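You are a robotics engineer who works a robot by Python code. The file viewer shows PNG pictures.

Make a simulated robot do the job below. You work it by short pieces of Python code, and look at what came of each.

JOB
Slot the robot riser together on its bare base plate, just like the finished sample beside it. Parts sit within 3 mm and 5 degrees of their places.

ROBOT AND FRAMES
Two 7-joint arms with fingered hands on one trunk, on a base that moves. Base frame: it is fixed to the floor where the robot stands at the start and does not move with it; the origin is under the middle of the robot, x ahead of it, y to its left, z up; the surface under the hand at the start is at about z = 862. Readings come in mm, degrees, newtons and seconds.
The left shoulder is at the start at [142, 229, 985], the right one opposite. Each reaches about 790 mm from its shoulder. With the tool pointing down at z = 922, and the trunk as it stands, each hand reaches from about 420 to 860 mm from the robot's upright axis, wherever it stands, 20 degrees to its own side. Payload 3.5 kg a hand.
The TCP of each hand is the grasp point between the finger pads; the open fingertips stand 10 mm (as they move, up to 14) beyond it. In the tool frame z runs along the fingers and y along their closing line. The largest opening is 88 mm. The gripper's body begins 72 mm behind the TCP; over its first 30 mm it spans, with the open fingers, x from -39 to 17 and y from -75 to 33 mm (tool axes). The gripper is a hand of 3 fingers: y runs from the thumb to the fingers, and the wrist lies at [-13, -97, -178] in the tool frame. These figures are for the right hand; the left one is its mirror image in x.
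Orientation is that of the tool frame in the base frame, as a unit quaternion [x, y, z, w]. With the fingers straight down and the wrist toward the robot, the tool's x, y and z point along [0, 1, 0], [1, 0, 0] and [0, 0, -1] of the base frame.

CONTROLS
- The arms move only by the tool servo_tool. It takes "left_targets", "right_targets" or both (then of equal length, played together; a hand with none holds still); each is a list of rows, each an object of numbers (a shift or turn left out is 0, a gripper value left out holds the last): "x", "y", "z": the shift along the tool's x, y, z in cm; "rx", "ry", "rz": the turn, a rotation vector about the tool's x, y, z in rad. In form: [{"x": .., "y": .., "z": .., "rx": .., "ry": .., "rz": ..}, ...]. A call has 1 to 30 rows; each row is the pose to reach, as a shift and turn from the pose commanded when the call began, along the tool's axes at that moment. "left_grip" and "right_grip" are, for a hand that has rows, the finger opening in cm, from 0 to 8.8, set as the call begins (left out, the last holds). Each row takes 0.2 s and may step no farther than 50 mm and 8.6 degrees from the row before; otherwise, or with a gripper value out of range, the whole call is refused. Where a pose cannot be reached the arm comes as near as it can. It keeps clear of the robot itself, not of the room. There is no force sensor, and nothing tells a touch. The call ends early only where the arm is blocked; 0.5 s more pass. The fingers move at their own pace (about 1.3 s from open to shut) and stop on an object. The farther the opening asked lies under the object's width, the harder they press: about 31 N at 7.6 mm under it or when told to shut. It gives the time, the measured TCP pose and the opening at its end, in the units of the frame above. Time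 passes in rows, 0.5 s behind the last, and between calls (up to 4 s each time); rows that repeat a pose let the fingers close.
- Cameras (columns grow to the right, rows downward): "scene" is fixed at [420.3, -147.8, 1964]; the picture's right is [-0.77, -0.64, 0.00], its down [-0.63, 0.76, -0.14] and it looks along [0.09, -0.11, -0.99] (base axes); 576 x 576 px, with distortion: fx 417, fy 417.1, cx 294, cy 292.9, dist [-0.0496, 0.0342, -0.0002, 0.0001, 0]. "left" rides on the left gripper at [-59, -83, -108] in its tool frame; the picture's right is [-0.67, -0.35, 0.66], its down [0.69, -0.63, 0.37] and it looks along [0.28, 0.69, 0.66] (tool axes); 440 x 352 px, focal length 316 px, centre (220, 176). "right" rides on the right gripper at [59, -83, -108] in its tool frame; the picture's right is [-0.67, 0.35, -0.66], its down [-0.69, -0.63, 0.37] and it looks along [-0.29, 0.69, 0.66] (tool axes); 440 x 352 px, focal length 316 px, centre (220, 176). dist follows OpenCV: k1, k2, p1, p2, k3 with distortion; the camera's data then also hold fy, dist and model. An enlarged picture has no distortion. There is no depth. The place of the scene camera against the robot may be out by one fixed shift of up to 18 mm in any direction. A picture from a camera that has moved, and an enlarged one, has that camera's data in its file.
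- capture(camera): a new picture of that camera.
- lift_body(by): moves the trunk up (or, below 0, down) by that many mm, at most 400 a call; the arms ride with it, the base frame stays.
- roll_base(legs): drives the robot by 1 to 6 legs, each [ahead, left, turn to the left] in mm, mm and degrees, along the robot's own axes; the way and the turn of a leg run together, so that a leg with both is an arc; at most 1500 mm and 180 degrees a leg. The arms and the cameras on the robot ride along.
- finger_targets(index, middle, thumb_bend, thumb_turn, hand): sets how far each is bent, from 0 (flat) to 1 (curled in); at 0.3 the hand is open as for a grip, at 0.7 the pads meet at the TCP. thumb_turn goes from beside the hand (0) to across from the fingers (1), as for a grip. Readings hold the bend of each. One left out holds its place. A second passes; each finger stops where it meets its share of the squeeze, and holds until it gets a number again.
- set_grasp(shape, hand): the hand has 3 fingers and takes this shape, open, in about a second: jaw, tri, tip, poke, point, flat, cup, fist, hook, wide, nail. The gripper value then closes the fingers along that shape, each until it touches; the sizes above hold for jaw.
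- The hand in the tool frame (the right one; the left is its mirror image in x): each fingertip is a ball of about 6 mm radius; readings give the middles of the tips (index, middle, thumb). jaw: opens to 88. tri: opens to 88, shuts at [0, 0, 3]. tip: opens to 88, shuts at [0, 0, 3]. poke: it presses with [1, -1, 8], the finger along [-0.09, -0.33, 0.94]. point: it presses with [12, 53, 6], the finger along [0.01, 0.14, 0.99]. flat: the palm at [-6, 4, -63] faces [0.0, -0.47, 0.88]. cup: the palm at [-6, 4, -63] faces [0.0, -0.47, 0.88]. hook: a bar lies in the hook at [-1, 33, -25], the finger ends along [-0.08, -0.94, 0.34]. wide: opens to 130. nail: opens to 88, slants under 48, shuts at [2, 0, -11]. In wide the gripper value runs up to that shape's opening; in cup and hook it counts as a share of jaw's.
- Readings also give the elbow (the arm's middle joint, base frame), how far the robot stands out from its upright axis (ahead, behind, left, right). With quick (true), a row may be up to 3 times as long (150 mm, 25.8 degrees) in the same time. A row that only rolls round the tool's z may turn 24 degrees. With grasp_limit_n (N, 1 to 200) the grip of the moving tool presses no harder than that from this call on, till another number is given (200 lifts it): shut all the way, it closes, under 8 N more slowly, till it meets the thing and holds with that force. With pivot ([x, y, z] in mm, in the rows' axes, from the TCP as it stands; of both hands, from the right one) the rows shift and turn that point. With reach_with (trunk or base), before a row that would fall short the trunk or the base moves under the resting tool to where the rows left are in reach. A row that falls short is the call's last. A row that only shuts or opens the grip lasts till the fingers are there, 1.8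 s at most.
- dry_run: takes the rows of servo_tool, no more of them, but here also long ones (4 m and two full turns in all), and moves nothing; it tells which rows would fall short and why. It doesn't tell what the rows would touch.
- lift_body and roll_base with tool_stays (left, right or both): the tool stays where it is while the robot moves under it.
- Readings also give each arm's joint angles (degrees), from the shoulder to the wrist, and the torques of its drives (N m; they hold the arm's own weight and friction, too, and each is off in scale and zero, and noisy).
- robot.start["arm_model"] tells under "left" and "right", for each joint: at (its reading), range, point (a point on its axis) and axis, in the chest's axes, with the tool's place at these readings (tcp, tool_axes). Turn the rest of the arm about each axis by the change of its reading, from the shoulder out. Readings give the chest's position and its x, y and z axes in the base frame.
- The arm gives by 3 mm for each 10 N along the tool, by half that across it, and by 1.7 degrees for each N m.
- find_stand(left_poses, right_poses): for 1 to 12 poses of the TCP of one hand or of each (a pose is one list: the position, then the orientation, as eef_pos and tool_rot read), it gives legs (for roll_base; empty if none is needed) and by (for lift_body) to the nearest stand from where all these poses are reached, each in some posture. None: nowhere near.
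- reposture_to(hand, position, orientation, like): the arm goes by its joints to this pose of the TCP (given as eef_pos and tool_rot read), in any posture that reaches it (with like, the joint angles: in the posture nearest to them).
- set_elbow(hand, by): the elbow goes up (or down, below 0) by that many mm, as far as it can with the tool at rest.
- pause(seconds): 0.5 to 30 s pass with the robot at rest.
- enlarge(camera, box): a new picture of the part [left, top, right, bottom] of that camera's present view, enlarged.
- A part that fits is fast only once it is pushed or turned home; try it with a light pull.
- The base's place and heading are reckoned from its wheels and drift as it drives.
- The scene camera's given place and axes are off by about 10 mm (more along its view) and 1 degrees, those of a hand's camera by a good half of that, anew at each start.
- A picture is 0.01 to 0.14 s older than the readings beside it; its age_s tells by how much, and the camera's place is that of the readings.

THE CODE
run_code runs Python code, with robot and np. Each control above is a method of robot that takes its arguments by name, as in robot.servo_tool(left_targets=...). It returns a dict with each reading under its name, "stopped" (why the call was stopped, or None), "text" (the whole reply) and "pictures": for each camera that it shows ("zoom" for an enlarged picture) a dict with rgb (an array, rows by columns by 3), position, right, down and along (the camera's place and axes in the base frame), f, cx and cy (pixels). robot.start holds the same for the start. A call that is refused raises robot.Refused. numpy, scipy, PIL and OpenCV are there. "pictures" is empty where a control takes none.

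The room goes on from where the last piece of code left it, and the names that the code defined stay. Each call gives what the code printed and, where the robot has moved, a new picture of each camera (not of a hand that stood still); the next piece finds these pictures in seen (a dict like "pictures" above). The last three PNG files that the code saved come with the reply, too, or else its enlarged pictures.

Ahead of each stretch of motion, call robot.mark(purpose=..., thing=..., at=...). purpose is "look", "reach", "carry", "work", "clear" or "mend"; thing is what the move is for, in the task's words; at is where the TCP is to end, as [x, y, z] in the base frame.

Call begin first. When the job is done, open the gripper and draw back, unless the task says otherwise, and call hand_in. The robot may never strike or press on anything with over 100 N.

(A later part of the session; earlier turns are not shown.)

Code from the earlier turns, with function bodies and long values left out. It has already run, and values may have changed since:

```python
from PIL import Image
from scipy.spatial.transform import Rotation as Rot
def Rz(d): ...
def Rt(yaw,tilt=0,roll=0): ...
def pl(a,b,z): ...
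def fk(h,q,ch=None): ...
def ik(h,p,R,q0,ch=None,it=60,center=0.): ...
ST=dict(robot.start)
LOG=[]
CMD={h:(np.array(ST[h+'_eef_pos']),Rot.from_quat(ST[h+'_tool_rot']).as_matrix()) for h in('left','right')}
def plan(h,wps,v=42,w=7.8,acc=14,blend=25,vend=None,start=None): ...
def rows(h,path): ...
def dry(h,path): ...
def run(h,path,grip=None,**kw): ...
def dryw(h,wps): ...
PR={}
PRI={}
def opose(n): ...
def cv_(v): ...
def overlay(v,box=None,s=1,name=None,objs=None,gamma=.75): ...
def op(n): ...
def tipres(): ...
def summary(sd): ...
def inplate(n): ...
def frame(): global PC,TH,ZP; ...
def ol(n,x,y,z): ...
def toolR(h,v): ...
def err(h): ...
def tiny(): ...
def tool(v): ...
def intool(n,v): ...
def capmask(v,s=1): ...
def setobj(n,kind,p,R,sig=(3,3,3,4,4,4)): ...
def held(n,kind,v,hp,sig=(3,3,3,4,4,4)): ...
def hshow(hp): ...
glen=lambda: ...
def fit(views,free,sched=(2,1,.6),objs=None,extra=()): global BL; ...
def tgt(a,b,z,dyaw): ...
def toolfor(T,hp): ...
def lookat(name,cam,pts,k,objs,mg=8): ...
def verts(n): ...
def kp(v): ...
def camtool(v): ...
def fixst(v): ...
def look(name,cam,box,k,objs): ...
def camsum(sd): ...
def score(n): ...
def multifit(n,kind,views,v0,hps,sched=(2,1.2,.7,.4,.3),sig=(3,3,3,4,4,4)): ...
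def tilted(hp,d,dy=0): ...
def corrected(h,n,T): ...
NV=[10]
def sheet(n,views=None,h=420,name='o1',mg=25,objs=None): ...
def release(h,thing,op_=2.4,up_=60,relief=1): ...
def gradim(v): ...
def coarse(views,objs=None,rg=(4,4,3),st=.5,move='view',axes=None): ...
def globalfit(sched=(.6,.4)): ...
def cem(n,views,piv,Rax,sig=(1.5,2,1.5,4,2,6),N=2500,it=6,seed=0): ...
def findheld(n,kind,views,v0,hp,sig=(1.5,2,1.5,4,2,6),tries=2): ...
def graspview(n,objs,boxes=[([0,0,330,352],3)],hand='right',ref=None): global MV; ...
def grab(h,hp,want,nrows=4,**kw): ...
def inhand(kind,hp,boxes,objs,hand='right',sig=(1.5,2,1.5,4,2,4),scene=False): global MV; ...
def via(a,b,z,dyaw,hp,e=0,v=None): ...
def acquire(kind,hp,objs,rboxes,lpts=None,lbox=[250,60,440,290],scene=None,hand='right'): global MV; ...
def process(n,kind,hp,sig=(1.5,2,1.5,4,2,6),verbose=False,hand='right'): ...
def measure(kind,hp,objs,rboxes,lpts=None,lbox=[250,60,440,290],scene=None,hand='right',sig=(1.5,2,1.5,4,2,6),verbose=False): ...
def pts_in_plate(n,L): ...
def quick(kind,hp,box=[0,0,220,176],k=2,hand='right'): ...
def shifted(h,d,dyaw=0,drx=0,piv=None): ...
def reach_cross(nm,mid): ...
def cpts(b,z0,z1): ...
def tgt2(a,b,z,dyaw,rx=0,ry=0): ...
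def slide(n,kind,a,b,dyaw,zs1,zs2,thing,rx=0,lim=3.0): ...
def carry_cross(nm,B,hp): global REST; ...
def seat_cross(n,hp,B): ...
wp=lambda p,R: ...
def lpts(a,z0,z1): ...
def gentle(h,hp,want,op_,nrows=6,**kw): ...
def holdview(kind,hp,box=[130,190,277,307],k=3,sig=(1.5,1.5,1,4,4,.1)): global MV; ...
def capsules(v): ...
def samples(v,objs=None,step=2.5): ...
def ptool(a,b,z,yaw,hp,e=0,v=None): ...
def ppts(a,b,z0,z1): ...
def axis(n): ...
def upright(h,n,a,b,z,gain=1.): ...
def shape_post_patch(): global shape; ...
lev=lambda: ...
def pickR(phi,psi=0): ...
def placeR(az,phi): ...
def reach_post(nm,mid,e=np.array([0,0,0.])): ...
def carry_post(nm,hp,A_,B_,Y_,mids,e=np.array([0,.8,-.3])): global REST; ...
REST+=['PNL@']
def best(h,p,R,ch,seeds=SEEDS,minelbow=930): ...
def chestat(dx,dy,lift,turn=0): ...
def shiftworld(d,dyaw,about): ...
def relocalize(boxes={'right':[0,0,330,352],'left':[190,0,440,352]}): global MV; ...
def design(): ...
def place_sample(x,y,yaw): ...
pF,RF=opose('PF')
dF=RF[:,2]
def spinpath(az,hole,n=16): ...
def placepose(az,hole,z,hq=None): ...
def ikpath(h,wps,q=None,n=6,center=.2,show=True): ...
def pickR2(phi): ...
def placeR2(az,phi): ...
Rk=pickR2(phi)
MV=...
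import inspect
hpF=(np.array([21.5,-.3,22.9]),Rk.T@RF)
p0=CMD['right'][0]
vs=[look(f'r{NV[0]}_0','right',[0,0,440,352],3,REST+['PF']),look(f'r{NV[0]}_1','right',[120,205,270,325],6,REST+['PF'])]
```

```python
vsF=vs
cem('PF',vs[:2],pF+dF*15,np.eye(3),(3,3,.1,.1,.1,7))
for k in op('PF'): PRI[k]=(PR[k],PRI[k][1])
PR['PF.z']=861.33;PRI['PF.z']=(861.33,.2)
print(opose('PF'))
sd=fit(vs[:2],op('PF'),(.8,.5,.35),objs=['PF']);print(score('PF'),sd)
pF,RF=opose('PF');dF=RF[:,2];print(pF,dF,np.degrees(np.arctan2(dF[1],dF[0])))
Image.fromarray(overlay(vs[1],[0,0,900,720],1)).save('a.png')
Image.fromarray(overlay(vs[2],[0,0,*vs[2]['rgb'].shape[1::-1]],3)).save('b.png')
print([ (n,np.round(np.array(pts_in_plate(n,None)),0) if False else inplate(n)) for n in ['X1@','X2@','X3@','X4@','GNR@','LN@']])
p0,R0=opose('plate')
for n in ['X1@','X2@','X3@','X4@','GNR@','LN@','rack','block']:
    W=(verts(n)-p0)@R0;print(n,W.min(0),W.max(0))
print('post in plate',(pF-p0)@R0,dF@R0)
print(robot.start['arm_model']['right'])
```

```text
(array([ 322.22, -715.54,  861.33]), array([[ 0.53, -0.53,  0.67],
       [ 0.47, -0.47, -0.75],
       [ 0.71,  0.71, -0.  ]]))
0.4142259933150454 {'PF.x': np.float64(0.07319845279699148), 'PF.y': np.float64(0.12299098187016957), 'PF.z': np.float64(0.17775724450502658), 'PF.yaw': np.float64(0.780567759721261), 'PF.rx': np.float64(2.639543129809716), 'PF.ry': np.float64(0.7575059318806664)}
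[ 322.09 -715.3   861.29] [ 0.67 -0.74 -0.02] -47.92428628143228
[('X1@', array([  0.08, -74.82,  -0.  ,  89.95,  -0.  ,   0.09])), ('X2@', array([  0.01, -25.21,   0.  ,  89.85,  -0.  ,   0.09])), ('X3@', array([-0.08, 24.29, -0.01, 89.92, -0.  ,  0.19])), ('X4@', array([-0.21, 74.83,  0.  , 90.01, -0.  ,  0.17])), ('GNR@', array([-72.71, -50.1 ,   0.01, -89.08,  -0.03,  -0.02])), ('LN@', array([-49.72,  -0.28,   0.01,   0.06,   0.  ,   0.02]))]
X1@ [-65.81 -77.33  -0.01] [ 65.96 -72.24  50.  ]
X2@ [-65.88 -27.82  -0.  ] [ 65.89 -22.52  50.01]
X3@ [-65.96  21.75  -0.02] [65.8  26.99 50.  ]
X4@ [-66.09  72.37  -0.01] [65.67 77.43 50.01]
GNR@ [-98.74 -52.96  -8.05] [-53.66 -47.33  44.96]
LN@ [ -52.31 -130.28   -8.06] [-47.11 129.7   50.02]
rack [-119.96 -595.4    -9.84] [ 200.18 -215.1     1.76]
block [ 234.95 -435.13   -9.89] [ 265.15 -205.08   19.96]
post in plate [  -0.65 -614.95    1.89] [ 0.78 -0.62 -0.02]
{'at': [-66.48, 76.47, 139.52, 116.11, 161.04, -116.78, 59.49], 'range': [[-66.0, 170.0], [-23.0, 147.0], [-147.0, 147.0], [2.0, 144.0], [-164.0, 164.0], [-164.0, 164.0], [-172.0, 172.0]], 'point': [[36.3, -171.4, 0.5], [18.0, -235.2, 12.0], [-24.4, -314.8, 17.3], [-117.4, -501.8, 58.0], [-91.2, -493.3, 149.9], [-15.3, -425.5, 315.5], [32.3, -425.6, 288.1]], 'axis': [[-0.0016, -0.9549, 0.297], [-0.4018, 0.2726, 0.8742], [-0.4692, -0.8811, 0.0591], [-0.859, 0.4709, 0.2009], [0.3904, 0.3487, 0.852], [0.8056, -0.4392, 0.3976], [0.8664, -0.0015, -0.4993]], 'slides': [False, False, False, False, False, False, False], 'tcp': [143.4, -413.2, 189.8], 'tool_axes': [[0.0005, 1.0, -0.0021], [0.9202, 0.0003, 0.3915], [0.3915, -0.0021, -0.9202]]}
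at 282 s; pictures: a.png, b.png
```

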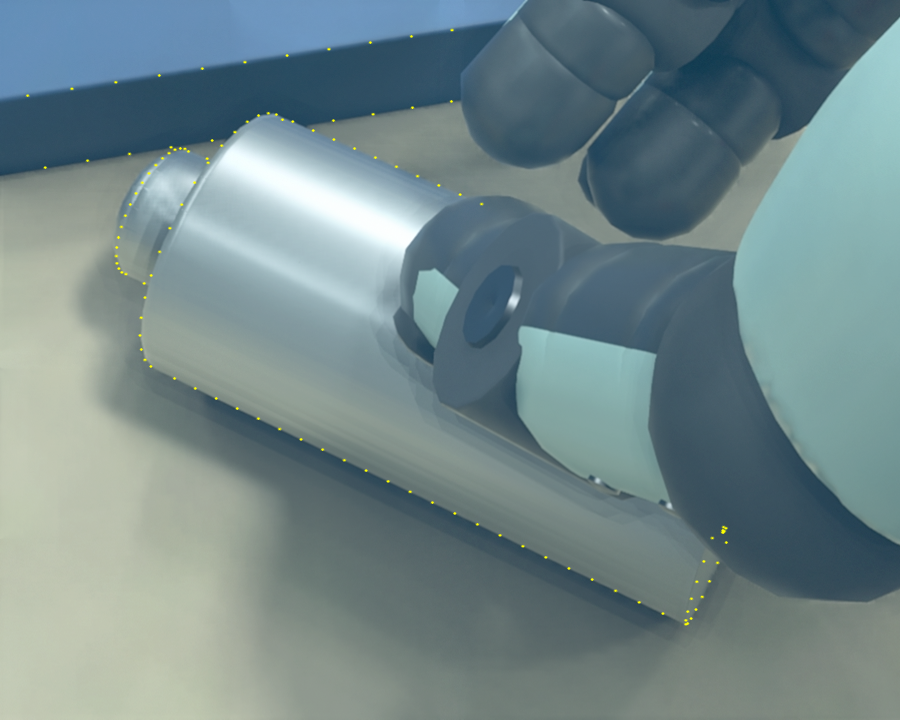

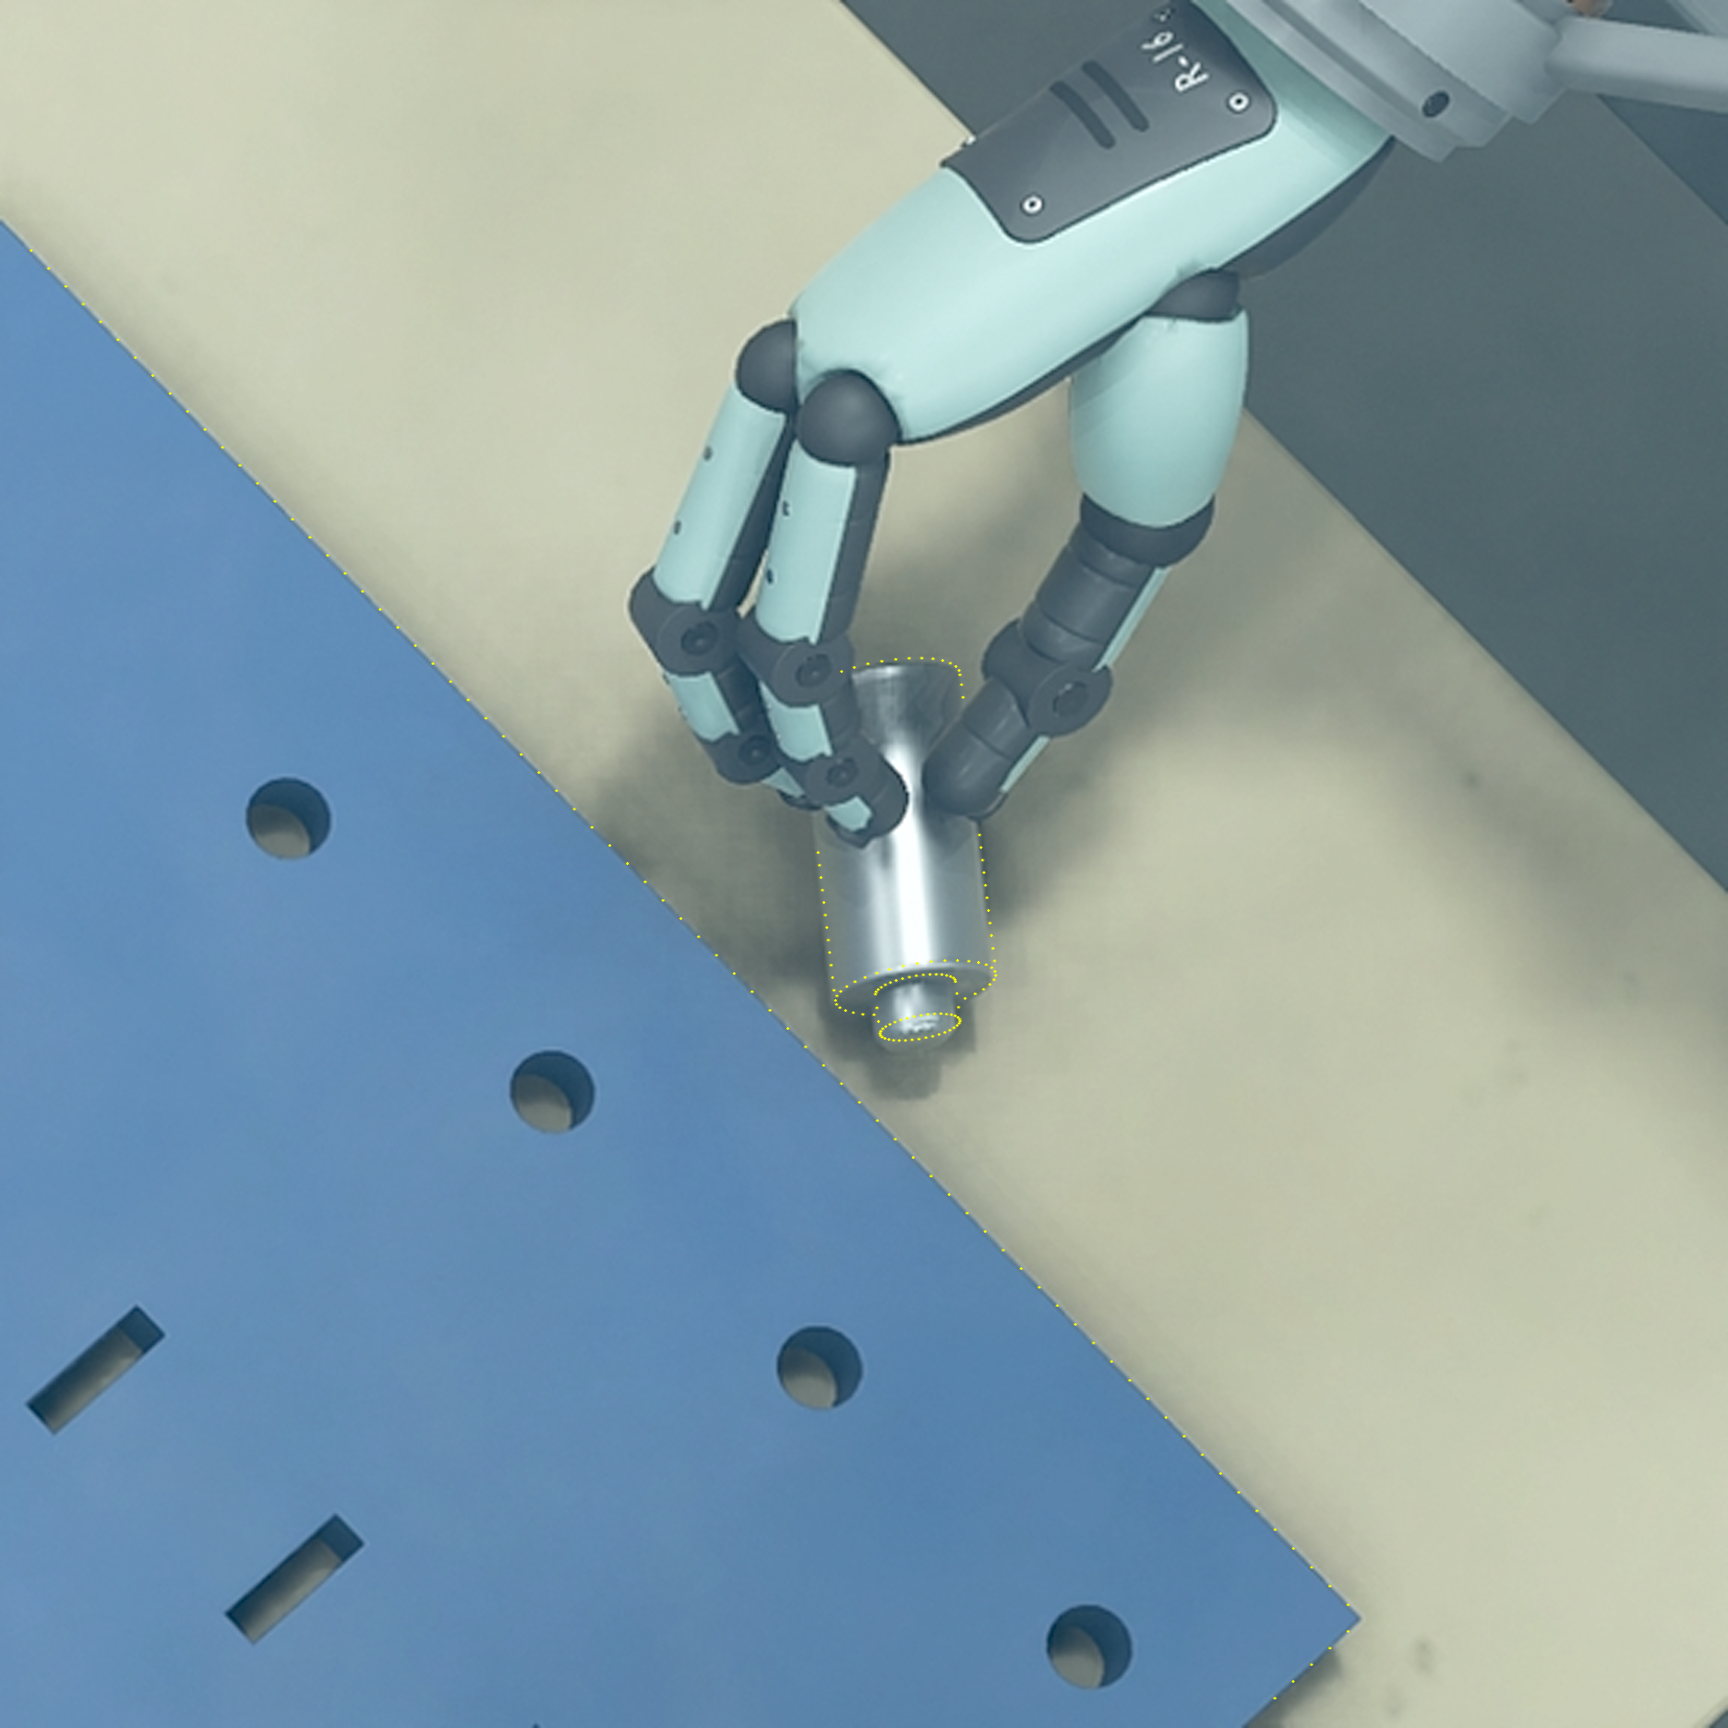

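```python
dF[2]=0;dF/=np.linalg.norm(dF)
x_=np.array([0,0,1.]);RF=np.stack([x_,np.cross(dF,x_),dF],1);pF[2]=861.33;setobj('PF','post',pF+0,RF@Rz(45))
q0=np.array(ST['right_joint angles'])
p0,R0=opose('plate');inp=lambda X:(np.array(X)-p0)@R0
def cand(phi_,along=25,depth=2.):
    Rk_=pickR2(phi_);g_=pF+dF*along-[0,0,depth]-Rk_@np.array([-.5,-.3,2.2]);return g_,Rk_,(Rk_.T@(pF-g_),Rk_.T@RF)
for phi_ in(0,10,15,20,25):
    g_,Rk_,h_=cand(phi_)
    q1,e1=ik('right',g_,Rk_,q0,center=.2);print('phi',phi_,'pick',q1.round(0),round(e1,1),fk('right',q1)[2][3].round(0))
    for az in(-30,-15,0,15):
        R1=placeR2(az,phi_);p1=pl(-85,-105,ZP)-R1@h_[0]
        wps=[(g_,Rk_),(g_+[0,0,60],Rk_),(np.array([370,-560,950.]),Rt(60,0,-5)),(p1+R0@[-10,-110,60],R1),(p1+[0,0,25],R1),(p1,R1)]
        q=q1;worst=0;lowel=1e9
        for (pa,Ra),(pb,Rb) in zip(wps[:-1],wps[1:]):
            w=Rot.from_matrix(Ra.T@Rb).as_rotvec()
            for t in np.linspace(0,1,9)[1:]:
                q,e_=ik('right',pa*(1-t)+pb*t,Ra@Rot.from_rotvec(w*t).as_matrix(),q,center=.2,it=40);worst=max(worst,e_)
        pts=fk('right',q)[2]
        print('   az',az,q.round(0),'err',round(e_,1),round(worst,1),'elbow',pts[3].round(0),inp(pts[3]).round(0),'j5',inp(pts[4]).round(0),'j6',inp(pts[5]).round(0),'cam',inp(p1+R1@[59,-83,-108]).round(0))
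```

```text
phi 0 pick [ -6.  56.  17.  96. 110. -85. -27.] 0.0 [  -6. -751. 1025.]
   az -30 [  16.   -4.  -75.   90.  -50. -100.   24.] err 0.0 32.7 elbow [  71. -442.  895.] [-293. -387.   35.] j5 [-288. -293.   16.] j6 [-287. -100.   37.] cam [-220. -123.  -35.]
   az -15 [ -30.  -21.  -45.   99.   32.   19. -166.] err 0.1 38.4 elbow [-120. -363.  946.] [-494. -340.   86.] j5 [-434. -272.   55.] j6 [-282. -152.   37.] cam [-211. -157.  -35.]
   az 0 [-27. -13. -42. 107. -74.   2. -44.] err 0.1 36.8 elbow [-118. -404.  927.] [-486. -380.   67.] j5 [-420. -316.   40.] j6 [-263. -202.   37.] cam [-193. -188.  -35.]
   az 15 [ -9.   7. -47. 112. -15.  -8. -76.] err 0.0 23.8 elbow [ -50. -513.  891.] [-401. -477.   31.] j5 [-347. -399.   14.] j6 [-232. -244.   37.] cam [-168. -213.  -35.]
phi 10 pick [ -1.  58.  14.  87. 121. -94. -23.] 0.0 [  19. -754. 1029.]
   az -30 [  17.   -4.  -73.   96.  -40. -102.   24.] err 0.0 33.0 elbow [  75. -444.  895.] [-289. -387.   36.] j5 [-284. -292.   27.] j6 [-283. -102.   68.] cam [-228. -118.  -15.]
   az -15 [ 14.   5. -72. 106. -43. -81.  11.] err 0.0 36.8 elbow [  62. -492.  888.] [-293. -438.   29.] j5 [-285. -342.   23.] j6 [-277. -153.   68.] cam [-219. -155.  -15.]
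   az 0 [  4.  10. -63. 114. -45. -50. -11.] err 0.0 36.2 elbow [  16. -523.  885.] [-334. -475.   26.] j5 [-307. -383.   20.] j6 [-258. -202.   68.] cam [-202. -188.  -15.]
   az 15 [ -4.  10. -50. 118. -12. -26. -60.] err 0.0 27.4 elbow [ -24. -529.  888.] [-373. -488.   28.] j5 [-324. -405.   22.] j6 [-227. -243.   68.] cam [-176. -215.  -15.]
phi 15 pick [  2.  58.  13.  82. 125. -99. -21.] 0.0 [  33. -754. 1030.]
   az -30 [  17.   -4.  -72.   99.  -34. -103.   25.] err 0.0 32.2 elbow [  77. -444.  895.] [-287. -388.   36.] j5 [-281. -292.   33.] j6 [-279. -104.   83.] cam [-230. -117.   -4.]
   az -15 [ 15.   5. -71. 109. -36. -83.  11.] err 0.0 42.1 elbow [  68. -492.  889.] [-288. -436.   30.] j5 [-279. -341.   28.] j6 [-273. -155.   83.] cam [-222. -154.   -4.]
   az 0 [  7.  11. -64. 116. -35. -56. -12.] err 0.0 37.4 elbow [  31. -525.  886.] [-319. -475.   27.] j5 [-295. -383.   26.] j6 [-254. -202.   83.] cam [-205. -188.   -4.]
   az 15 [ -1.  12. -52. 120.  -8. -35. -53.] err 0.0 29.3 elbow [  -5. -537.  887.] [-353. -492.   28.] j5 [-308. -407.   27.] j6 [-223. -242.   83.] cam [-179. -216.   -4.]
phi 20 pick [   6.   57.   12.   77.  130. -105.  -19.] 0.0 [  47. -752. 1029.]
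   az -30 [  18.   -4.  -71.  101.  -29. -104.   25.] err 0.0 30.8 elbow [  81. -445.  896.] [-283. -388.   37.] j5 [-277. -292.   38.] j6 [-274. -107.   98.] cam [-232. -116.    7.]
   az -15 [ 16.   5. -71. 111. -29. -86.  11.] err 0.0 41.8 elbow [  75. -492.  891.] [-281. -435.   31.] j5 [-272. -340.   34.] j6 [-267. -156.   98.] cam [-224. -153.    7.]
   az 0 [  9.  11. -64. 118. -26. -62. -11.] err 0.0 37.0 elbow [  45. -527.  887.] [-305. -474.   28.] j5 [-283. -381.   32.] j6 [-248. -202.   98.] cam [-207. -188.    7.]
   az 15 [  3.  13. -53. 122.  -3. -44. -47.] err 0.0 27.7 elbow [  15. -542.  888.] [-332. -494.   28.] j5 [-291. -408.   32.] j6 [-217. -240.   98.] cam [-181. -216.    7.]
phi 25 pick [   9.   57.   10.   71.  134. -111.  -16.] 0.0 [  62. -749. 1029.]
   az -30 [  19.   -3.  -70.  104.  -23. -106.   26.] err 0.0 28.8 elbow [  84. -446.  897.] [-279. -388.   37.] j5 [-272. -292.   43.] j6 [-268. -111.  112.] cam [-233. -115.   18.]
   az -15 [ 17.   5. -70. 113. -22. -89.  12.] err 0.0 36.4 elbow [  83. -492.  892.] [-273. -434.   33.] j5 [-264. -339.   40.] j6 [-261. -158.  112.] cam [-225. -153.   18.]
   az 0 [ 12.  11. -63. 120. -17. -68. -10.] err 0.0 35.7 elbow [  60. -527.  889.] [-290. -473.   30.] j5 [-269. -379.   38.] j6 [-241. -202.  112.] cam [-208. -188.   18.]
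   az 15 [  7.  14. -53. 123.   3. -52. -41.] err 0.0 28.5 elbow [  35. -546.  889.] [-312. -495.   30.] j5 [-274. -407.   38.] j6 [-211. -239.  112.] cam [-182. -217.   18.]
at 282 s; pictures: none, as the robot has not moved
```

```python
last=None
for L in LOG:
    if 'right_fingertips' in L and L['clock']>195 and L['clock']!=last:
        last=L['clock'];print(L['clock'],L['right_opening'],L['right_fingertips'],L['right_bend'][:3],np.round(L['right_eef_pos']))
k=[L for L in LOG if 'right_fingertips' in L and 30<L['clock']<60]
for L in k[::3]: print(L['clock'],L['right_opening'],L['right_fingertips'])
```

```text
199.2 0.1 [[5.2, 5.4, 3.1], [-9.1, 5.4, 3.6], [-0.2, -6.0, 2.5]] [0.71, 0.7, 0.69] [ 427. -103.  961.]
201.2 0.1 [[5.2, 5.4, 3.1], [-7.8, 5.1, 4.2], [-0.2, -6.0, 2.5]] [0.71, 0.7, 0.69] [ 424. -109.  927.]
202.7 0.2 [[5.2, 5.4, 3.1], [-9.3, 5.0, 3.1], [-0.2, -6.0, 2.5]] [0.71, 0.71, 0.69] [ 424. -108.  917.]
204.2 0.2 [[5.2, 5.4, 3.1], [-9.3, 5.0, 3.1], [-0.2, -6.0, 2.5]] [0.71, 0.71, 0.69] [ 424. -106.  899.]
204.9 0.6 [[5.2, 5.4, 3.1], [-9.0, 5.6, 2.1], [-0.2, -6.0, 2.5]] [0.71, 0.71, 0.69] [ 424. -107.  895.]
206.6 24.2 [[5.3, 18.3, 3.3], [-9.3, 18.0, 3.0], [-0.7, -18.8, 2.4]] [0.59, 0.59, 0.6] [ 424. -106.  942.]
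211.4 41.5 [[5.3, 26.7, 3.2], [-9.3, 27.3, 2.5], [0.5, -27.7, 0.9]] [0.51, 0.51, 0.52] [ 415. -670.  897.]
213.5 13.1 [[3.9, 11.2, 3.3], [-11.1, 12.8, 3.2], [1.8, -12.4, 2.0]] [0.66, 0.64, 0.62] [ 416. -670.  897.]
215.0 6.1 [[3.4, -4.0, -2.7], [-8.8, 7.8, 1.5], [-3.2, 3.2, -3.9]] [0.75, 0.7, 0.69] [ 417. -671.  934.]
218.0 41.6 [[5.6, 25.9, 3.3], [-9.3, 27.3, 4.3], [0.3, -27.7, 2.1]] [0.51, 0.5, 0.52] [ 358. -658.  898.]
219.6 19.7 [[5.4, 13.4, 3.0], [-9.2, 15.1, 2.7], [0.5, -16.3, 1.7]] [0.63, 0.62, 0.61] [ 357. -661.  898.]
220.9 16.3 [[4.8, 13.2, 3.1], [-9.4, 14.3, 2.8], [0.2, -14.5, 3.3]] [0.63, 0.63, 0.62] [ 356. -660.  920.]
222.9 35.2 [[5.5, 23.6, 3.2], [-9.9, 23.7, 3.2], [-0.5, -25.4, 2.7]] [0.54, 0.54, 0.55] [ 356. -663.  894.]
224.7 16.5 [[4.6, 12.6, 3.3], [-8.2, 12.8, 3.3], [-0.1, -16.5, 1.8]] [0.63, 0.64, 0.61] [ 356. -663.  893.]
225.4 16.5 [[4.6, 12.6, 3.3], [-8.2, 12.8, 3.3], [-0.1, -16.5, 1.8]] [0.63, 0.64, 0.61] [ 356. -661.  898.]
230.9 15.5 [[4.9, 12.1, 3.4], [-9.5, 11.6, 3.5], [-0.2, -17.4, 2.4]] [0.64, 0.64, 0.61] [ 490. -222.  906.]
232.4 15.5 [[4.9, 12.1, 3.4], [-9.5, 11.6, 3.5], [-0.2, -17.4, 2.4]] [0.64, 0.64, 0.61] [ 490. -221.  898.]
233.5 15.5 [[4.9, 12.1, 3.4], [-9.5, 11.6, 3.5], [-0.2, -17.4, 2.4]] [0.64, 0.64, 0.61] [ 490. -222.  892.]
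235.2 35.6 [[4.6, 25.2, 4.4], [-10.1, 25.1, 2.7], [-0.3, -25.7, 2.8]] [0.53, 0.53, 0.54] [ 488. -222.  939.]
239.0 35.6 [[4.6, 25.2, 4.4], [-10.1, 25.1, 2.7], [-0.3, -25.7, 2.8]] [0.53, 0.53, 0.54] [ 296. -652.  895.]
240.8 19.7 [[4.6, 14.5, 2.5], [-8.2, 15.0, 3.1], [0.0, -15.1, 2.2]] [0.63, 0.62, 0.62] [ 297. -650.  894.]
242.3 16.7 [[5.6, 13.3, 3.4], [-10.2, 14.8, 3.4], [-0.5, -13.4, 2.3]] [0.63, 0.62, 0.62] [ 299. -650.  911.]
248.6 16.8 [[5.6, 13.3, 3.4], [-8.8, 14.7, 3.8], [-0.5, -13.4, 2.3]] [0.64, 0.62, 0.63] [523. -15. 908.]
250.1 16.8 [[5.6, 13.3, 3.4], [-8.8, 14.7, 3.8], [-0.5, -13.4, 2.3]] [0.64, 0.62, 0.63] [520. -17. 898.]
250.9 16.8 [[5.6, 13.3, 3.4], [-8.8, 14.7, 3.1], [-0.5, -13.4, 2.3]] [0.64, 0.62, 0.62] [522. -14. 892.]
252.8 29.1 [[5.5, 20.3, 2.7], [-9.2, 20.7, 4.3], [-0.6, -20.9, 2.3]] [0.57, 0.56, 0.57] [521. -16. 942.]
258.3 37.4 [[4.8, 24.7, 3.0], [-9.4, 25.5, 2.9], [-0.2, -25.8, 1.3]] [0.53, 0.53, 0.54] [ 238. -643.  895.]
260.1 21.1 [[5.3, 15.6, 2.5], [-8.8, 14.9, 2.8], [0.2, -13.7, 2.2]] [0.62, 0.62, 0.6] [ 238. -641.  895.]
261.4 20.9 [[5.6, 15.4, 3.3], [-9.7, 16.2, 3.2], [0.2, -13.7, 2.2]] [0.63, 0.62, 0.61] [ 237. -642.  912.]
267.2 20.8 [[4.7, 14.2, 2.0], [-9.7, 16.2, 3.2], [0.2, -13.7, 2.2]] [0.63, 0.62, 0.61] [356.  14. 911.]
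268.7 20.1 [[4.7, 14.2, 2.0], [-9.2, 15.2, 3.1], [0.2, -13.7, 2.2]] [0.64, 0.62, 0.61] [355.  11. 896.]
269.4 20.1 [[4.7, 14.2, 2.0], [-9.2, 15.2, 3.1], [-1.1, -13.8, 2.3]] [0.64, 0.62, 0.61] [355.  10. 894.]
271.4 31.9 [[4.5, 21.8, 3.6], [-9.2, 21.6, 3.7], [-1.6, -21.9, 1.7]] [0.55, 0.56, 0.54] [353.  10. 963.]
273.8 31.9 [[4.5, 21.8, 3.6], [-9.2, 21.6, 3.7], [-1.6, -21.9, 1.7]] [0.55, 0.56, 0.54] [ 322. -244.  964.]
278.0 34.6 [[5.4, 24.9, 2.7], [-9.4, 23.8, 3.3], [0.0, -24.3, 3.3]] [0.54, 0.54, 0.55] [ 346. -734.  891.]
278.9 34.7 [[5.4, 24.9, 2.7], [-9.4, 23.8, 3.3], [0.0, -24.3, 3.3]] [0.54, 0.54, 0.55] [ 346. -731.  865.]
280.8 19.7 [[4.9, 13.1, 2.5], [-8.7, 14.3, 2.0], [0.4, -17.8, 1.8]] [0.64, 0.63, 0.6] [ 346. -731.  865.]
281.9 15.4 [[5.1, 8.4, 2.2], [-8.4, 10.7, 2.2], [1.4, -9.5, 1.0]] [0.7, 0.66, 0.63] [ 345. -732.  880.]
30.2 0.0 [[5.8, 3.3, 3.9], [-9.6, 4.8, 1.3], [0.3, -7.8, 3.0]]
37.5 0.0 [[5.2, 6.0, 4.3], [-11.6, 7.5, 3.1], [-0.7, -5.4, 2.0]]
39.0 0.0 [[5.2, 6.0, 4.3], [-11.6, 7.5, 3.1], [-1.4, -5.6, 1.6]]
43.4 23.8 [[4.4, 18.5, 2.4], [-9.8, 18.1, 2.5], [-0.2, -18.7, 2.9]]
54.5 0.0 [[4.8, 5.3, 3.4], [-10.9, 5.1, 3.5], [0.3, -6.3, 2.4]]
58.5 0.0 [[5.1, 3.8, 3.7], [-8.8, 5.3, 2.1], [-1.2, -6.1, 1.4]]
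at 282 s; pictures: none, as the robot has not moved
```

```python
def way(phi_,az,mid,side=(-10,-110,60)):
    g_,Rk_,h_=cand(phi_,24,1.);R1=placeR2(az,phi_);p1=pl(-85,-105,ZP)-R1@h_[0]
    return [(g_+[0,0,24],Rk_),(g_,Rk_),(g_+[0,0,50],Rk_)]+mid+[(p1+R0@side,R1),(p1+[0,0,25],R1),(p1,R1)]
for phi_ in(15,20):
  for az in(-10,0,10):
    W=way(phi_,az,[]);Ra,Rb=W[2][1],W[3][1]
    print(phi_,az,'turn',np.degrees(Rot.from_matrix(Rb@Ra.T).as_rotvec()).round(0))
    dryw('right',W)
    dryw('right',way(phi_,az,[(np.array([390,-560,935.]),Rt(60,0,-5))]))
```

```text
15 -10 turn [-50. -76.  22.]
right hand would fall short: row 4, 5, 6 (row 4: joint 4 at its end (1 is at the shoulder); short by 233.0 mm and 51.0 degrees; another posture of the arm reaches the last pose; with reach_with the robot looks for a place from which the rows are in reach)
right hand would fall short: row 5, 6, 7 (row 5: joint 4 at its end (1 is at the shoulder); short by 165.0 mm and 42.0 degrees; another posture of the arm reaches the last pose; with reach_with the robot looks for a place from which the rows are in reach)
15 0 turn [-44. -80.  30.]
right hand would fall short: row 4, 5, 6 (row 4: joint 4 at its end (1 is at the shoulder); short by 215.0 mm and 48.0 degrees; another posture of the arm reaches the last pose; with reach_with the robot looks for a place from which the rows are in reach)
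right hand would fall short: row 5, 6, 7 (row 5: joint 4 at its end (1 is at the shoulder); short by 157.0 mm and 41.0 degrees; another posture of the arm reaches the last pose; with reach_with the robot looks for a place from which the rows are in reach)
15 10 turn [-37. -84.  38.]
right hand would fall short: row 4, 5, 6 (row 4: joint 4 at its end (1 is at the shoulder); short by 197.0 mm and 46.0 degrees; another posture of the arm reaches the last pose; with reach_with the robot looks for a place from which the rows are in reach)
right hand would fall short: row 5, 6, 7 (row 5: joint 4 at its end (1 is at the shoulder); short by 146.0 mm and 41.0 degrees; another posture of the arm reaches the last pose; with reach_with the robot looks for a place from which the rows are in reach)
20 -10 turn [-50. -76.  22.]
right hand would fall short: row 4, 5, 6 (row 4: joint 4 at its end (1 is at the shoulder); short by 220.0 mm and 48.0 degrees; another posture of the arm reaches the last pose; with reach_with the robot looks for a place from which the rows are in reach)
right hand would fall short: row 5, 6, 7 (row 5: joint 4 at its end (1 is at the shoulder); short by 160.0 mm and 39.0 degrees; another posture of the arm reaches the last pose; with reach_with the robot looks for a place from which the rows are in reach)
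20 0 turn [-44. -80.  30.]
right hand would fall short: row 4, 5, 6 (row 4: joint 4 at its end (1 is at the shoulder); short by 204.0 mm and 45.0 degrees; another posture of the arm reaches the last pose; with reach_with the robot looks for a place from which the rows are in reach)
right hand would fall short: row 5, 6, 7 (row 5: joint 4 at its end (1 is at the shoulder); short by 149.0 mm and 37.0 degrees; another posture of the arm reaches the last pose; with reach_with the robot looks for a place from which the rows are in reach)
20 10 turn [-37. -84.  38.]
right hand would fall short: row 4, 5, 6 (row 4: joint 4 at its end (1 is at the shoulder); short by 186.0 mm and 43.0 degrees; another posture of the arm reaches the last pose; with reach_with the robot looks for a place from which the rows are in reach)
right hand would fall short: row 5, 6 (row 5: joint 4 at its end (1 is at the shoulder); short by 141.0 mm and 37.0 degrees; another posture of the arm reaches the last pose; with reach_with the robot looks for a place from which the rows are in reach)
at 282 s; pictures: scene
```

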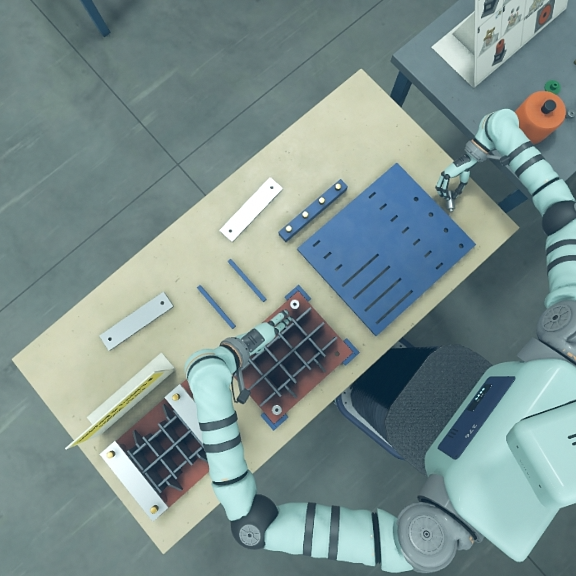

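```python
def dry2(h,wps):
    r=robot.dry_run(**{h+'_targets':rows(h,[(w[0],w[1]) for w in wps])});t=r['text'].split('\n')[0];return t[:150]
from scipy.spatial.transform import Slerp
def rmix(Ra,Rb,t): return Slerp([0,1],Rot.from_matrix([Ra,Rb]))(t).as_matrix()
for phi_,az in((15,0),(20,0),(20,10)):
    g_,Rk_,h_=cand(phi_,24,1.);R1=placeR2(az,phi_);p1=pl(-85,-105,ZP)-R1@h_[0]
    for nm,mid in dict(A=[(np.array([450,-500,930.]),rmix(Rk_,R1,.3)),(np.array([440,-300,930.]),rmix(Rk_,R1,.7)),(p1+R0@[10,-30,45],R1)],
                 B=[(np.array([480,-520,935.]),rmix(Rk_,R1,.6)),(np.array([480,-330,940.]),R1),(p1+R0@[10,-30,50],R1)],
                 C=[(np.array([420,-500,930.]),rmix(Rk_,R1,.1)),(np.array([380,-270,930.]),rmix(Rk_,R1,.3)),(p1+R0@[0,-15,35],R1)]).items():
        print(phi_,az,nm,dry2('right',[(g_,Rk_),(g_+[0,0,50],Rk_)]+mid+[(p1+[0,0,20],R1),(p1,R1)]))
tiny()
```

```text
15 0 A every row is in reach
15 0 B every row is in reach
15 0 C every row is in reach
20 0 A every row is in reach
20 0 B every row is in reach
20 0 C every row is in reach
20 10 A every row is in reach
20 10 B every row is in reach
20 10 C every row is in reach
at 282 s; pictures: scene, none.png
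```

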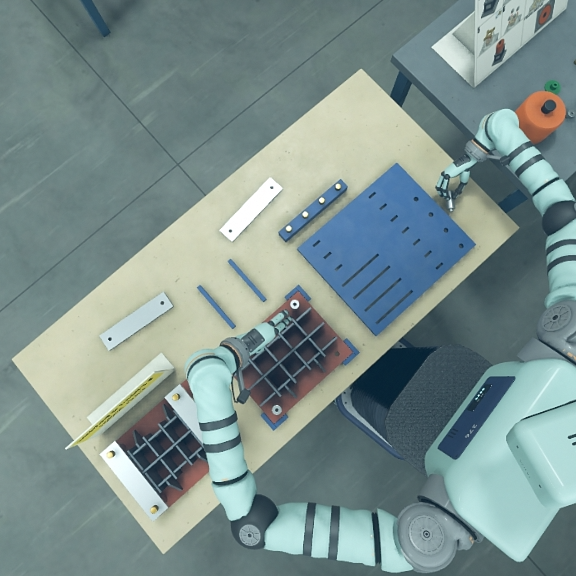

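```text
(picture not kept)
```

```python
phi=15
gk,Rk,hpF=cand(phi,24,1.5)
path=plan('right',[(gk+[0,0,31],rmix(CMD['right'][1],Rk,.7)),(gk+[0,0,20],Rk,20),(gk+[0,0,1.2],Rk,12)])
print(len(path));dry('right',path)
robot.mark(purpose='mend',thing='fallen post',at=gk.tolist())
run('right',path,grip=3.5)
NV[0]+=1
vs=[look(f'r{NV[0]}_0','right',[0,0,440,352],3,REST+['PF']),look(f'r{NV[0]}_1','right',[120,180,270,300],6,REST+['PF'])]
coarse(vs[:1],['rack','block'],(3,3,2.5));sd=fit(vs,kp(vs[0]),(1,.6,.4),objs=['rack','block'])
print(np.array([PR[k] for k in kp(vs[0])]),np.array(list(sd.values())))
pt,Rt_=tool(vs[0]);print('tool-gk',pt-gk,'tool-cmd',pt-CMD['right'][0]);print('tips rel. post axis (along, side, up)',[np.array([dF,np.cross([0,0,1],dF),[0,0,1]])@(pt+Rt_@t-pF) for t in np.array(ST['right_fingertips'])])
Image.fromarray(overlay(vs[1],[0,0,900,720],1)).save('a.png')
```

```text
8
dry 8 every row is in reach
right t 284.0 pos [ 338.9 -731.4  862.8] err [ 0.45  1.57 -0.48] [-0.06 -0.15  0.11] open 34.5 q [0.4, 60.6, 10.9, 83.7, 126.8, -94.7, -22.5]
[-0.66 -1.42 -0.71  0.04 -0.11  0.07] [0.52 0.21 0.39 0.08 0.08 0.06]
tool-gk [1.15 0.1  0.07] tool-cmd [ 1.15  0.1  -1.13]
tips rel. post axis (along, side, up) [array([18.87, 24.1 , -0.41]), array([31.71, 24.15, -5.06]), array([ 23.54, -23.88,  -1.52])]
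at 284 s; pictures: scene, right, a.png
```

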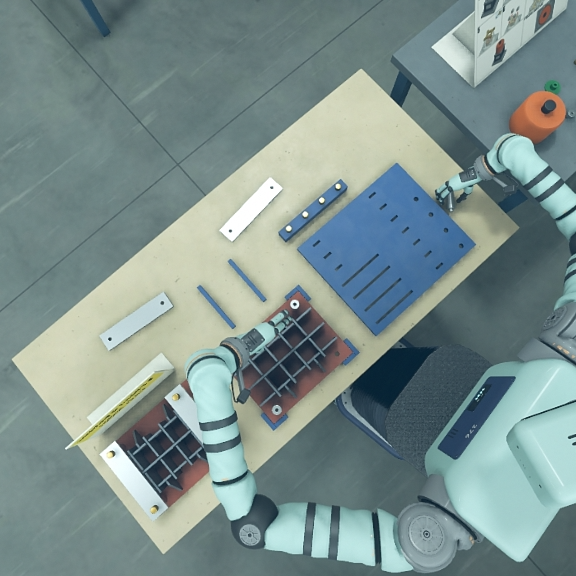

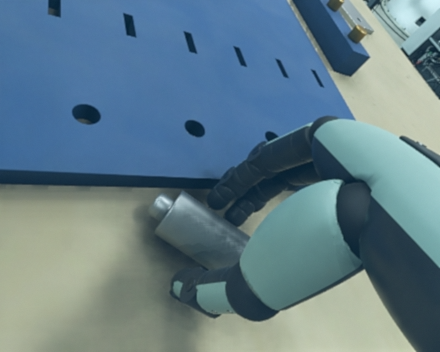

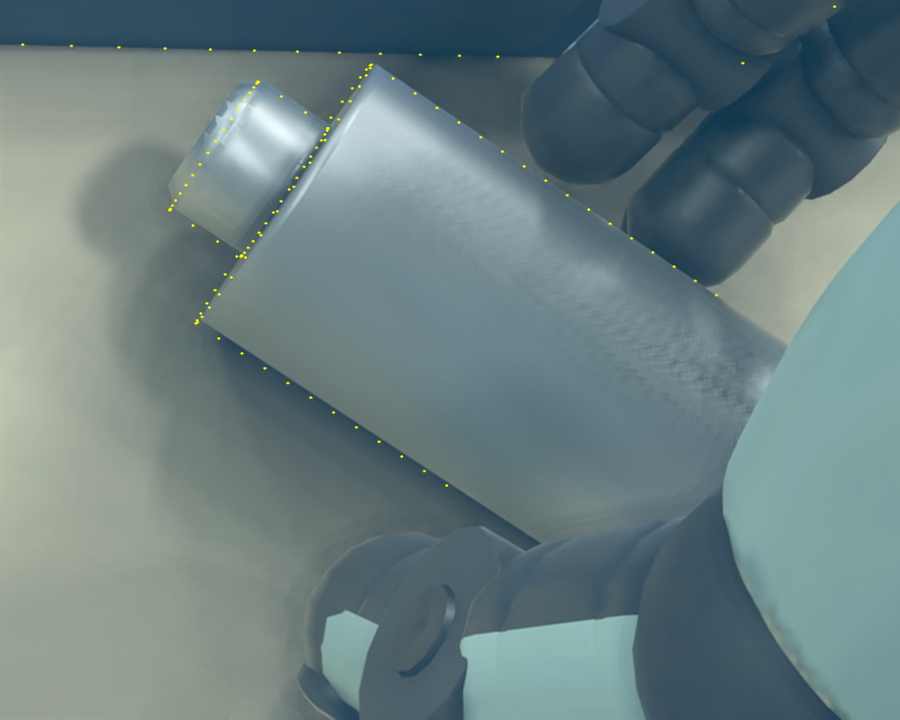

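```python
sv_={k:PR[k] for k in op('PF')}
sd=fit(vs[1:],op('PF'),(.8,.5,.35),objs=['PF']);print(opose('PF')[0]-pF,opose('PF')[1][:,2],dF,score('PF'),np.array(list(sd.values())))
PR.update(sv_)
run('right',[CMD['right']]*6,grip=1.4,grasp_limit_n=8)
print(ST['right_fingertips'],ST['right_bend'])
hpF=(Rt_.T@(pF-pt),Rt_.T@RF@Rz(45));hshow(hpF)
n,hq=holdview('post',hpF,box=[120,180,270,300],k=6,sig=(1.,1.5,1.,2,2,2))
print('axis in tool',hq[1][:,2],hpF[1][:,2])
Image.fromarray(overlay(MV[0],[0,0,900,720],1)).save('a.png')
```

```text
[ 0.82  0.35 -0.74] [ 0.66 -0.75  0.  ] [ 0.67 -0.74  0.  ] 0.4040181113652006 [0.35 0.29 0.69 0.33 3.68 0.61]
right t 285.9 pos [ 338.7 -731.3  862.7] err [ 0.25  1.67 -0.58] [-0.06 -0.15  0.11] open 18.0 q [0.4, 60.6, 10.8, 83.7, 126.8, -94.7, -22.5]
[[5.7, 15.1, 2.9], [-8.5, 13.4, 3.3], [-0.2, -16.4, 2.7]] [0.63, 0.62, 0.61, 1.0]
in hand [23.74 -1.12  7.16] yaw,rx,ry [104.17 -43.14 -69.41]
score 0.45 [0.38 0.33 0.73 0.41 3.81 1.42]
in hand [23.14 -1.1   7.8 ] yaw,rx,ry [103.52 -42.6  -68.48]
axis in tool [-0.96 -0.02 -0.27] [-0.97 -0.   -0.26]
at 286 s; pictures: scene, right, a.png
```

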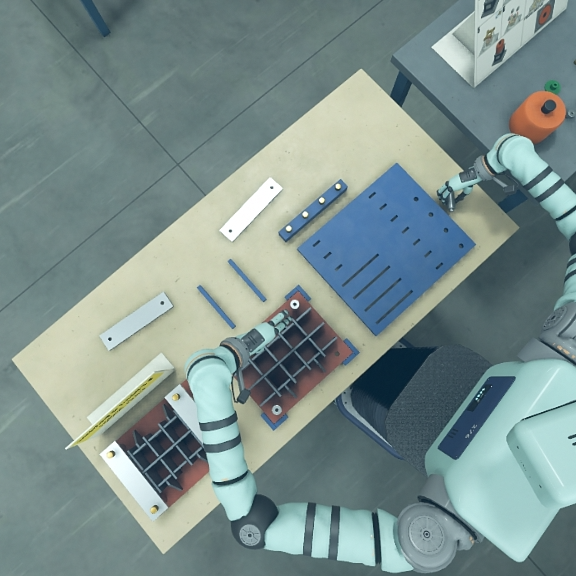

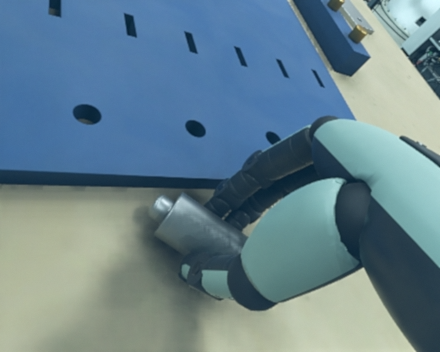

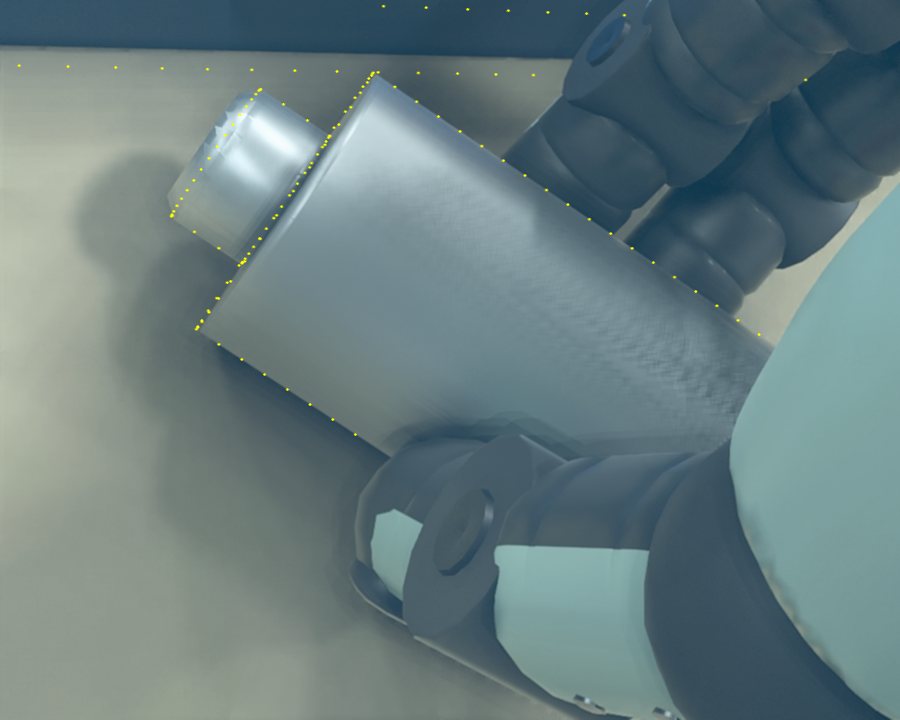

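```python
p_=CMD['right'][0]
robot.mark(purpose='mend',thing='fallen post',at=(p_+[0,0,16]).tolist())
run('right',plan('right',[(p_+[0,0,16],Rk,7)]))
print(ST['right_fingertips'],ST['right_bend'])
n,hq2=holdview('post',hq,box=[120,180,270,300],k=6,sig=(1.,1.5,1.,2,2,2))
print('axis in tool',hq2[1][:,2],hq[1][:,2])
Image.fromarray(overlay(MV[0],[0,0,900,720],1)).save('a.png')
```

```text
right t 286.9 pos [ 338.8 -733.8  878.2] err [ 0.35 -0.83 -1.08] [-0.16 -0.1   0.12] open 18.0 q [-0.1, 62.6, 11.6, 85.0, 128.6, -95.3, -20.9]
[[4.6, 13.4, 2.4], [-8.5, 13.4, 3.3], [-0.2, -16.4, 2.7]] [0.63, 0.62, 0.61, 1.0]
score 0.39 [0.29 0.24 0.55 0.32 3.87 0.73]
in hand [22.65 -0.85  7.83] yaw,rx,ry [102.42 -41.98 -69.49]
axis in tool [-0.97 -0.03 -0.26] [-0.96 -0.02 -0.27]
at 287 s; pictures: scene, right, a.png
```

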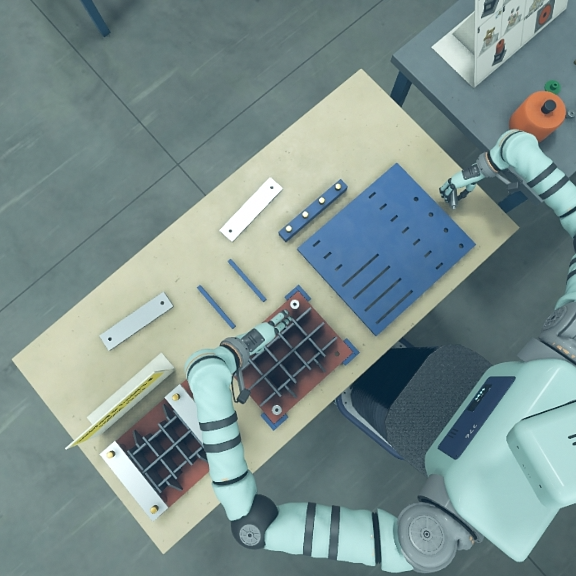

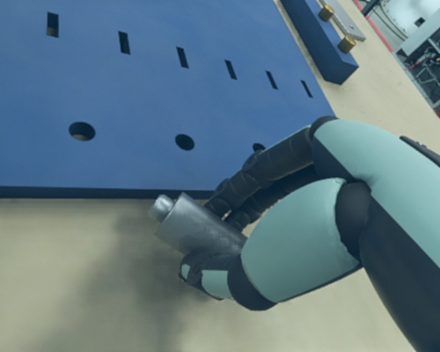

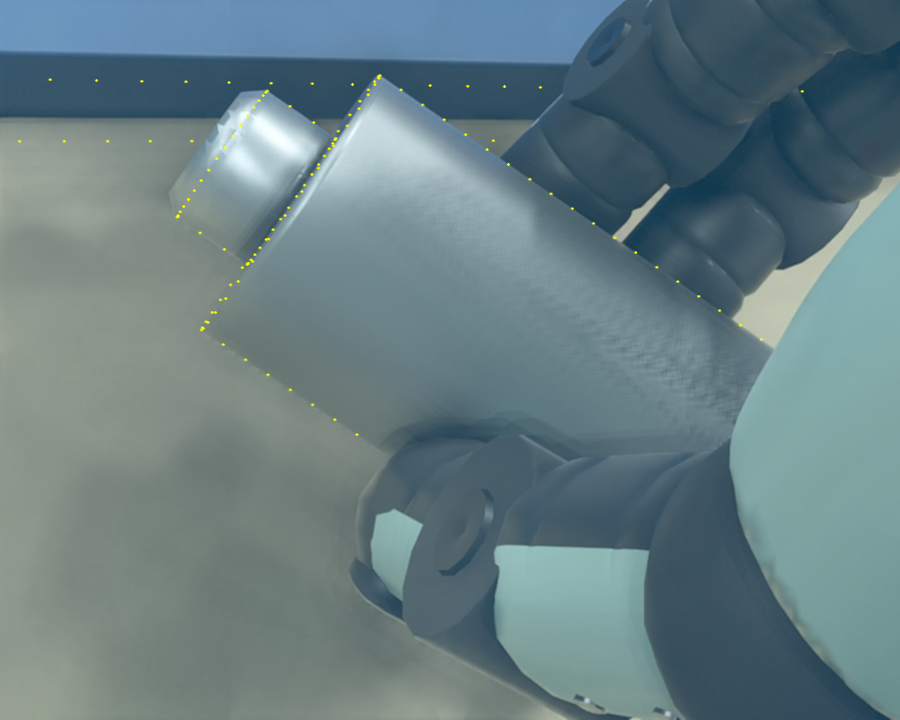

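```python
hpF=(np.array([23.0,-1.0,7.6]),hq2[1])
R1=placeR2(0,phi);zax=R1@hpF[1][:,2];w=np.cross(zax,[0,0,1]);R1=Rot.from_rotvec(w).as_matrix()@R1
p1=tgt(-85,-105,0,0)[0]-R1@hpF[0]
wps=[(CMD['right'][0]+[8,15,30],Rk,25),(np.array([450,-500,925.]),rmix(Rk,R1,.3),38),(np.array([435,-310,930.]),rmix(Rk,R1,.7),38),(p1+R0@[8,-30,45],R1,30),(p1+[0,0,19],R1,15)]
path=plan('right',wps,v=38,w=6.5,acc=9,blend=45);print(len(path));ok=dry('right',path)
cl=[(inp(p+R@[59,-83,-108]).round(0),inp(p+R@(hpF[0]-hpF[1][:,2]*10)).round(0)) for p,R in path[-12:]]
for c in cl: print(c)
if ok:
    robot.mark(purpose='mend',thing='fallen post to the near right hole',at=(p1+[0,0,19]).tolist())
    run('right',path)
    print(ST['right_fingertips'],ST['right_elbow'])
    c=robot.capture(camera='left')['pictures']['left'];Image.fromarray(c['rgb']).resize((880,704)).save('a.png')
```

```text
25
dry 25 every row is in reach
(array([ -78., -295.,  104.]), array([  38., -231.,   41.]))
(array([ -89., -271.,   94.]), array([  30., -205.,   40.]))
(array([-103., -256.,   85.]), array([  18., -189.,   39.]))
(array([-121., -247.,   76.]), array([   2., -177.,   38.]))
(array([-140., -240.,   68.]), array([ -17., -167.,   37.]))
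(array([-159., -232.,   60.]), array([ -36., -157.,   36.]))
(array([-177., -225.,   52.]), array([ -54., -147.,   35.]))
(array([-191., -219.,   45.]), array([ -70., -138.,   34.]))
(array([-198., -212.,   38.]), array([ -77., -130.,   30.]))
(array([-202., -202.,   30.]), array([ -81., -120.,   22.]))
(array([-205., -192.,   21.]), array([ -84., -110.,   13.]))
(array([-206., -187.,   17.]), array([ -85., -105.,    9.]))
right t 292.9 pos [ 320.6 -198.   901.7] err [-0.8  -1.44 -0.81] [0.05 0.17 0.3 ] open 16.4 q [15.3, 13.5, -69.0, 120.1, -27.0, -69.8, -5.8]
[[5.7, 13.7, 2.0], [-8.5, 13.4, 3.3], [-0.1, -16.6, 3.3]] [75.5, -536.8, 891.2]
at 293 s; pictures: scene, right, a.png
```

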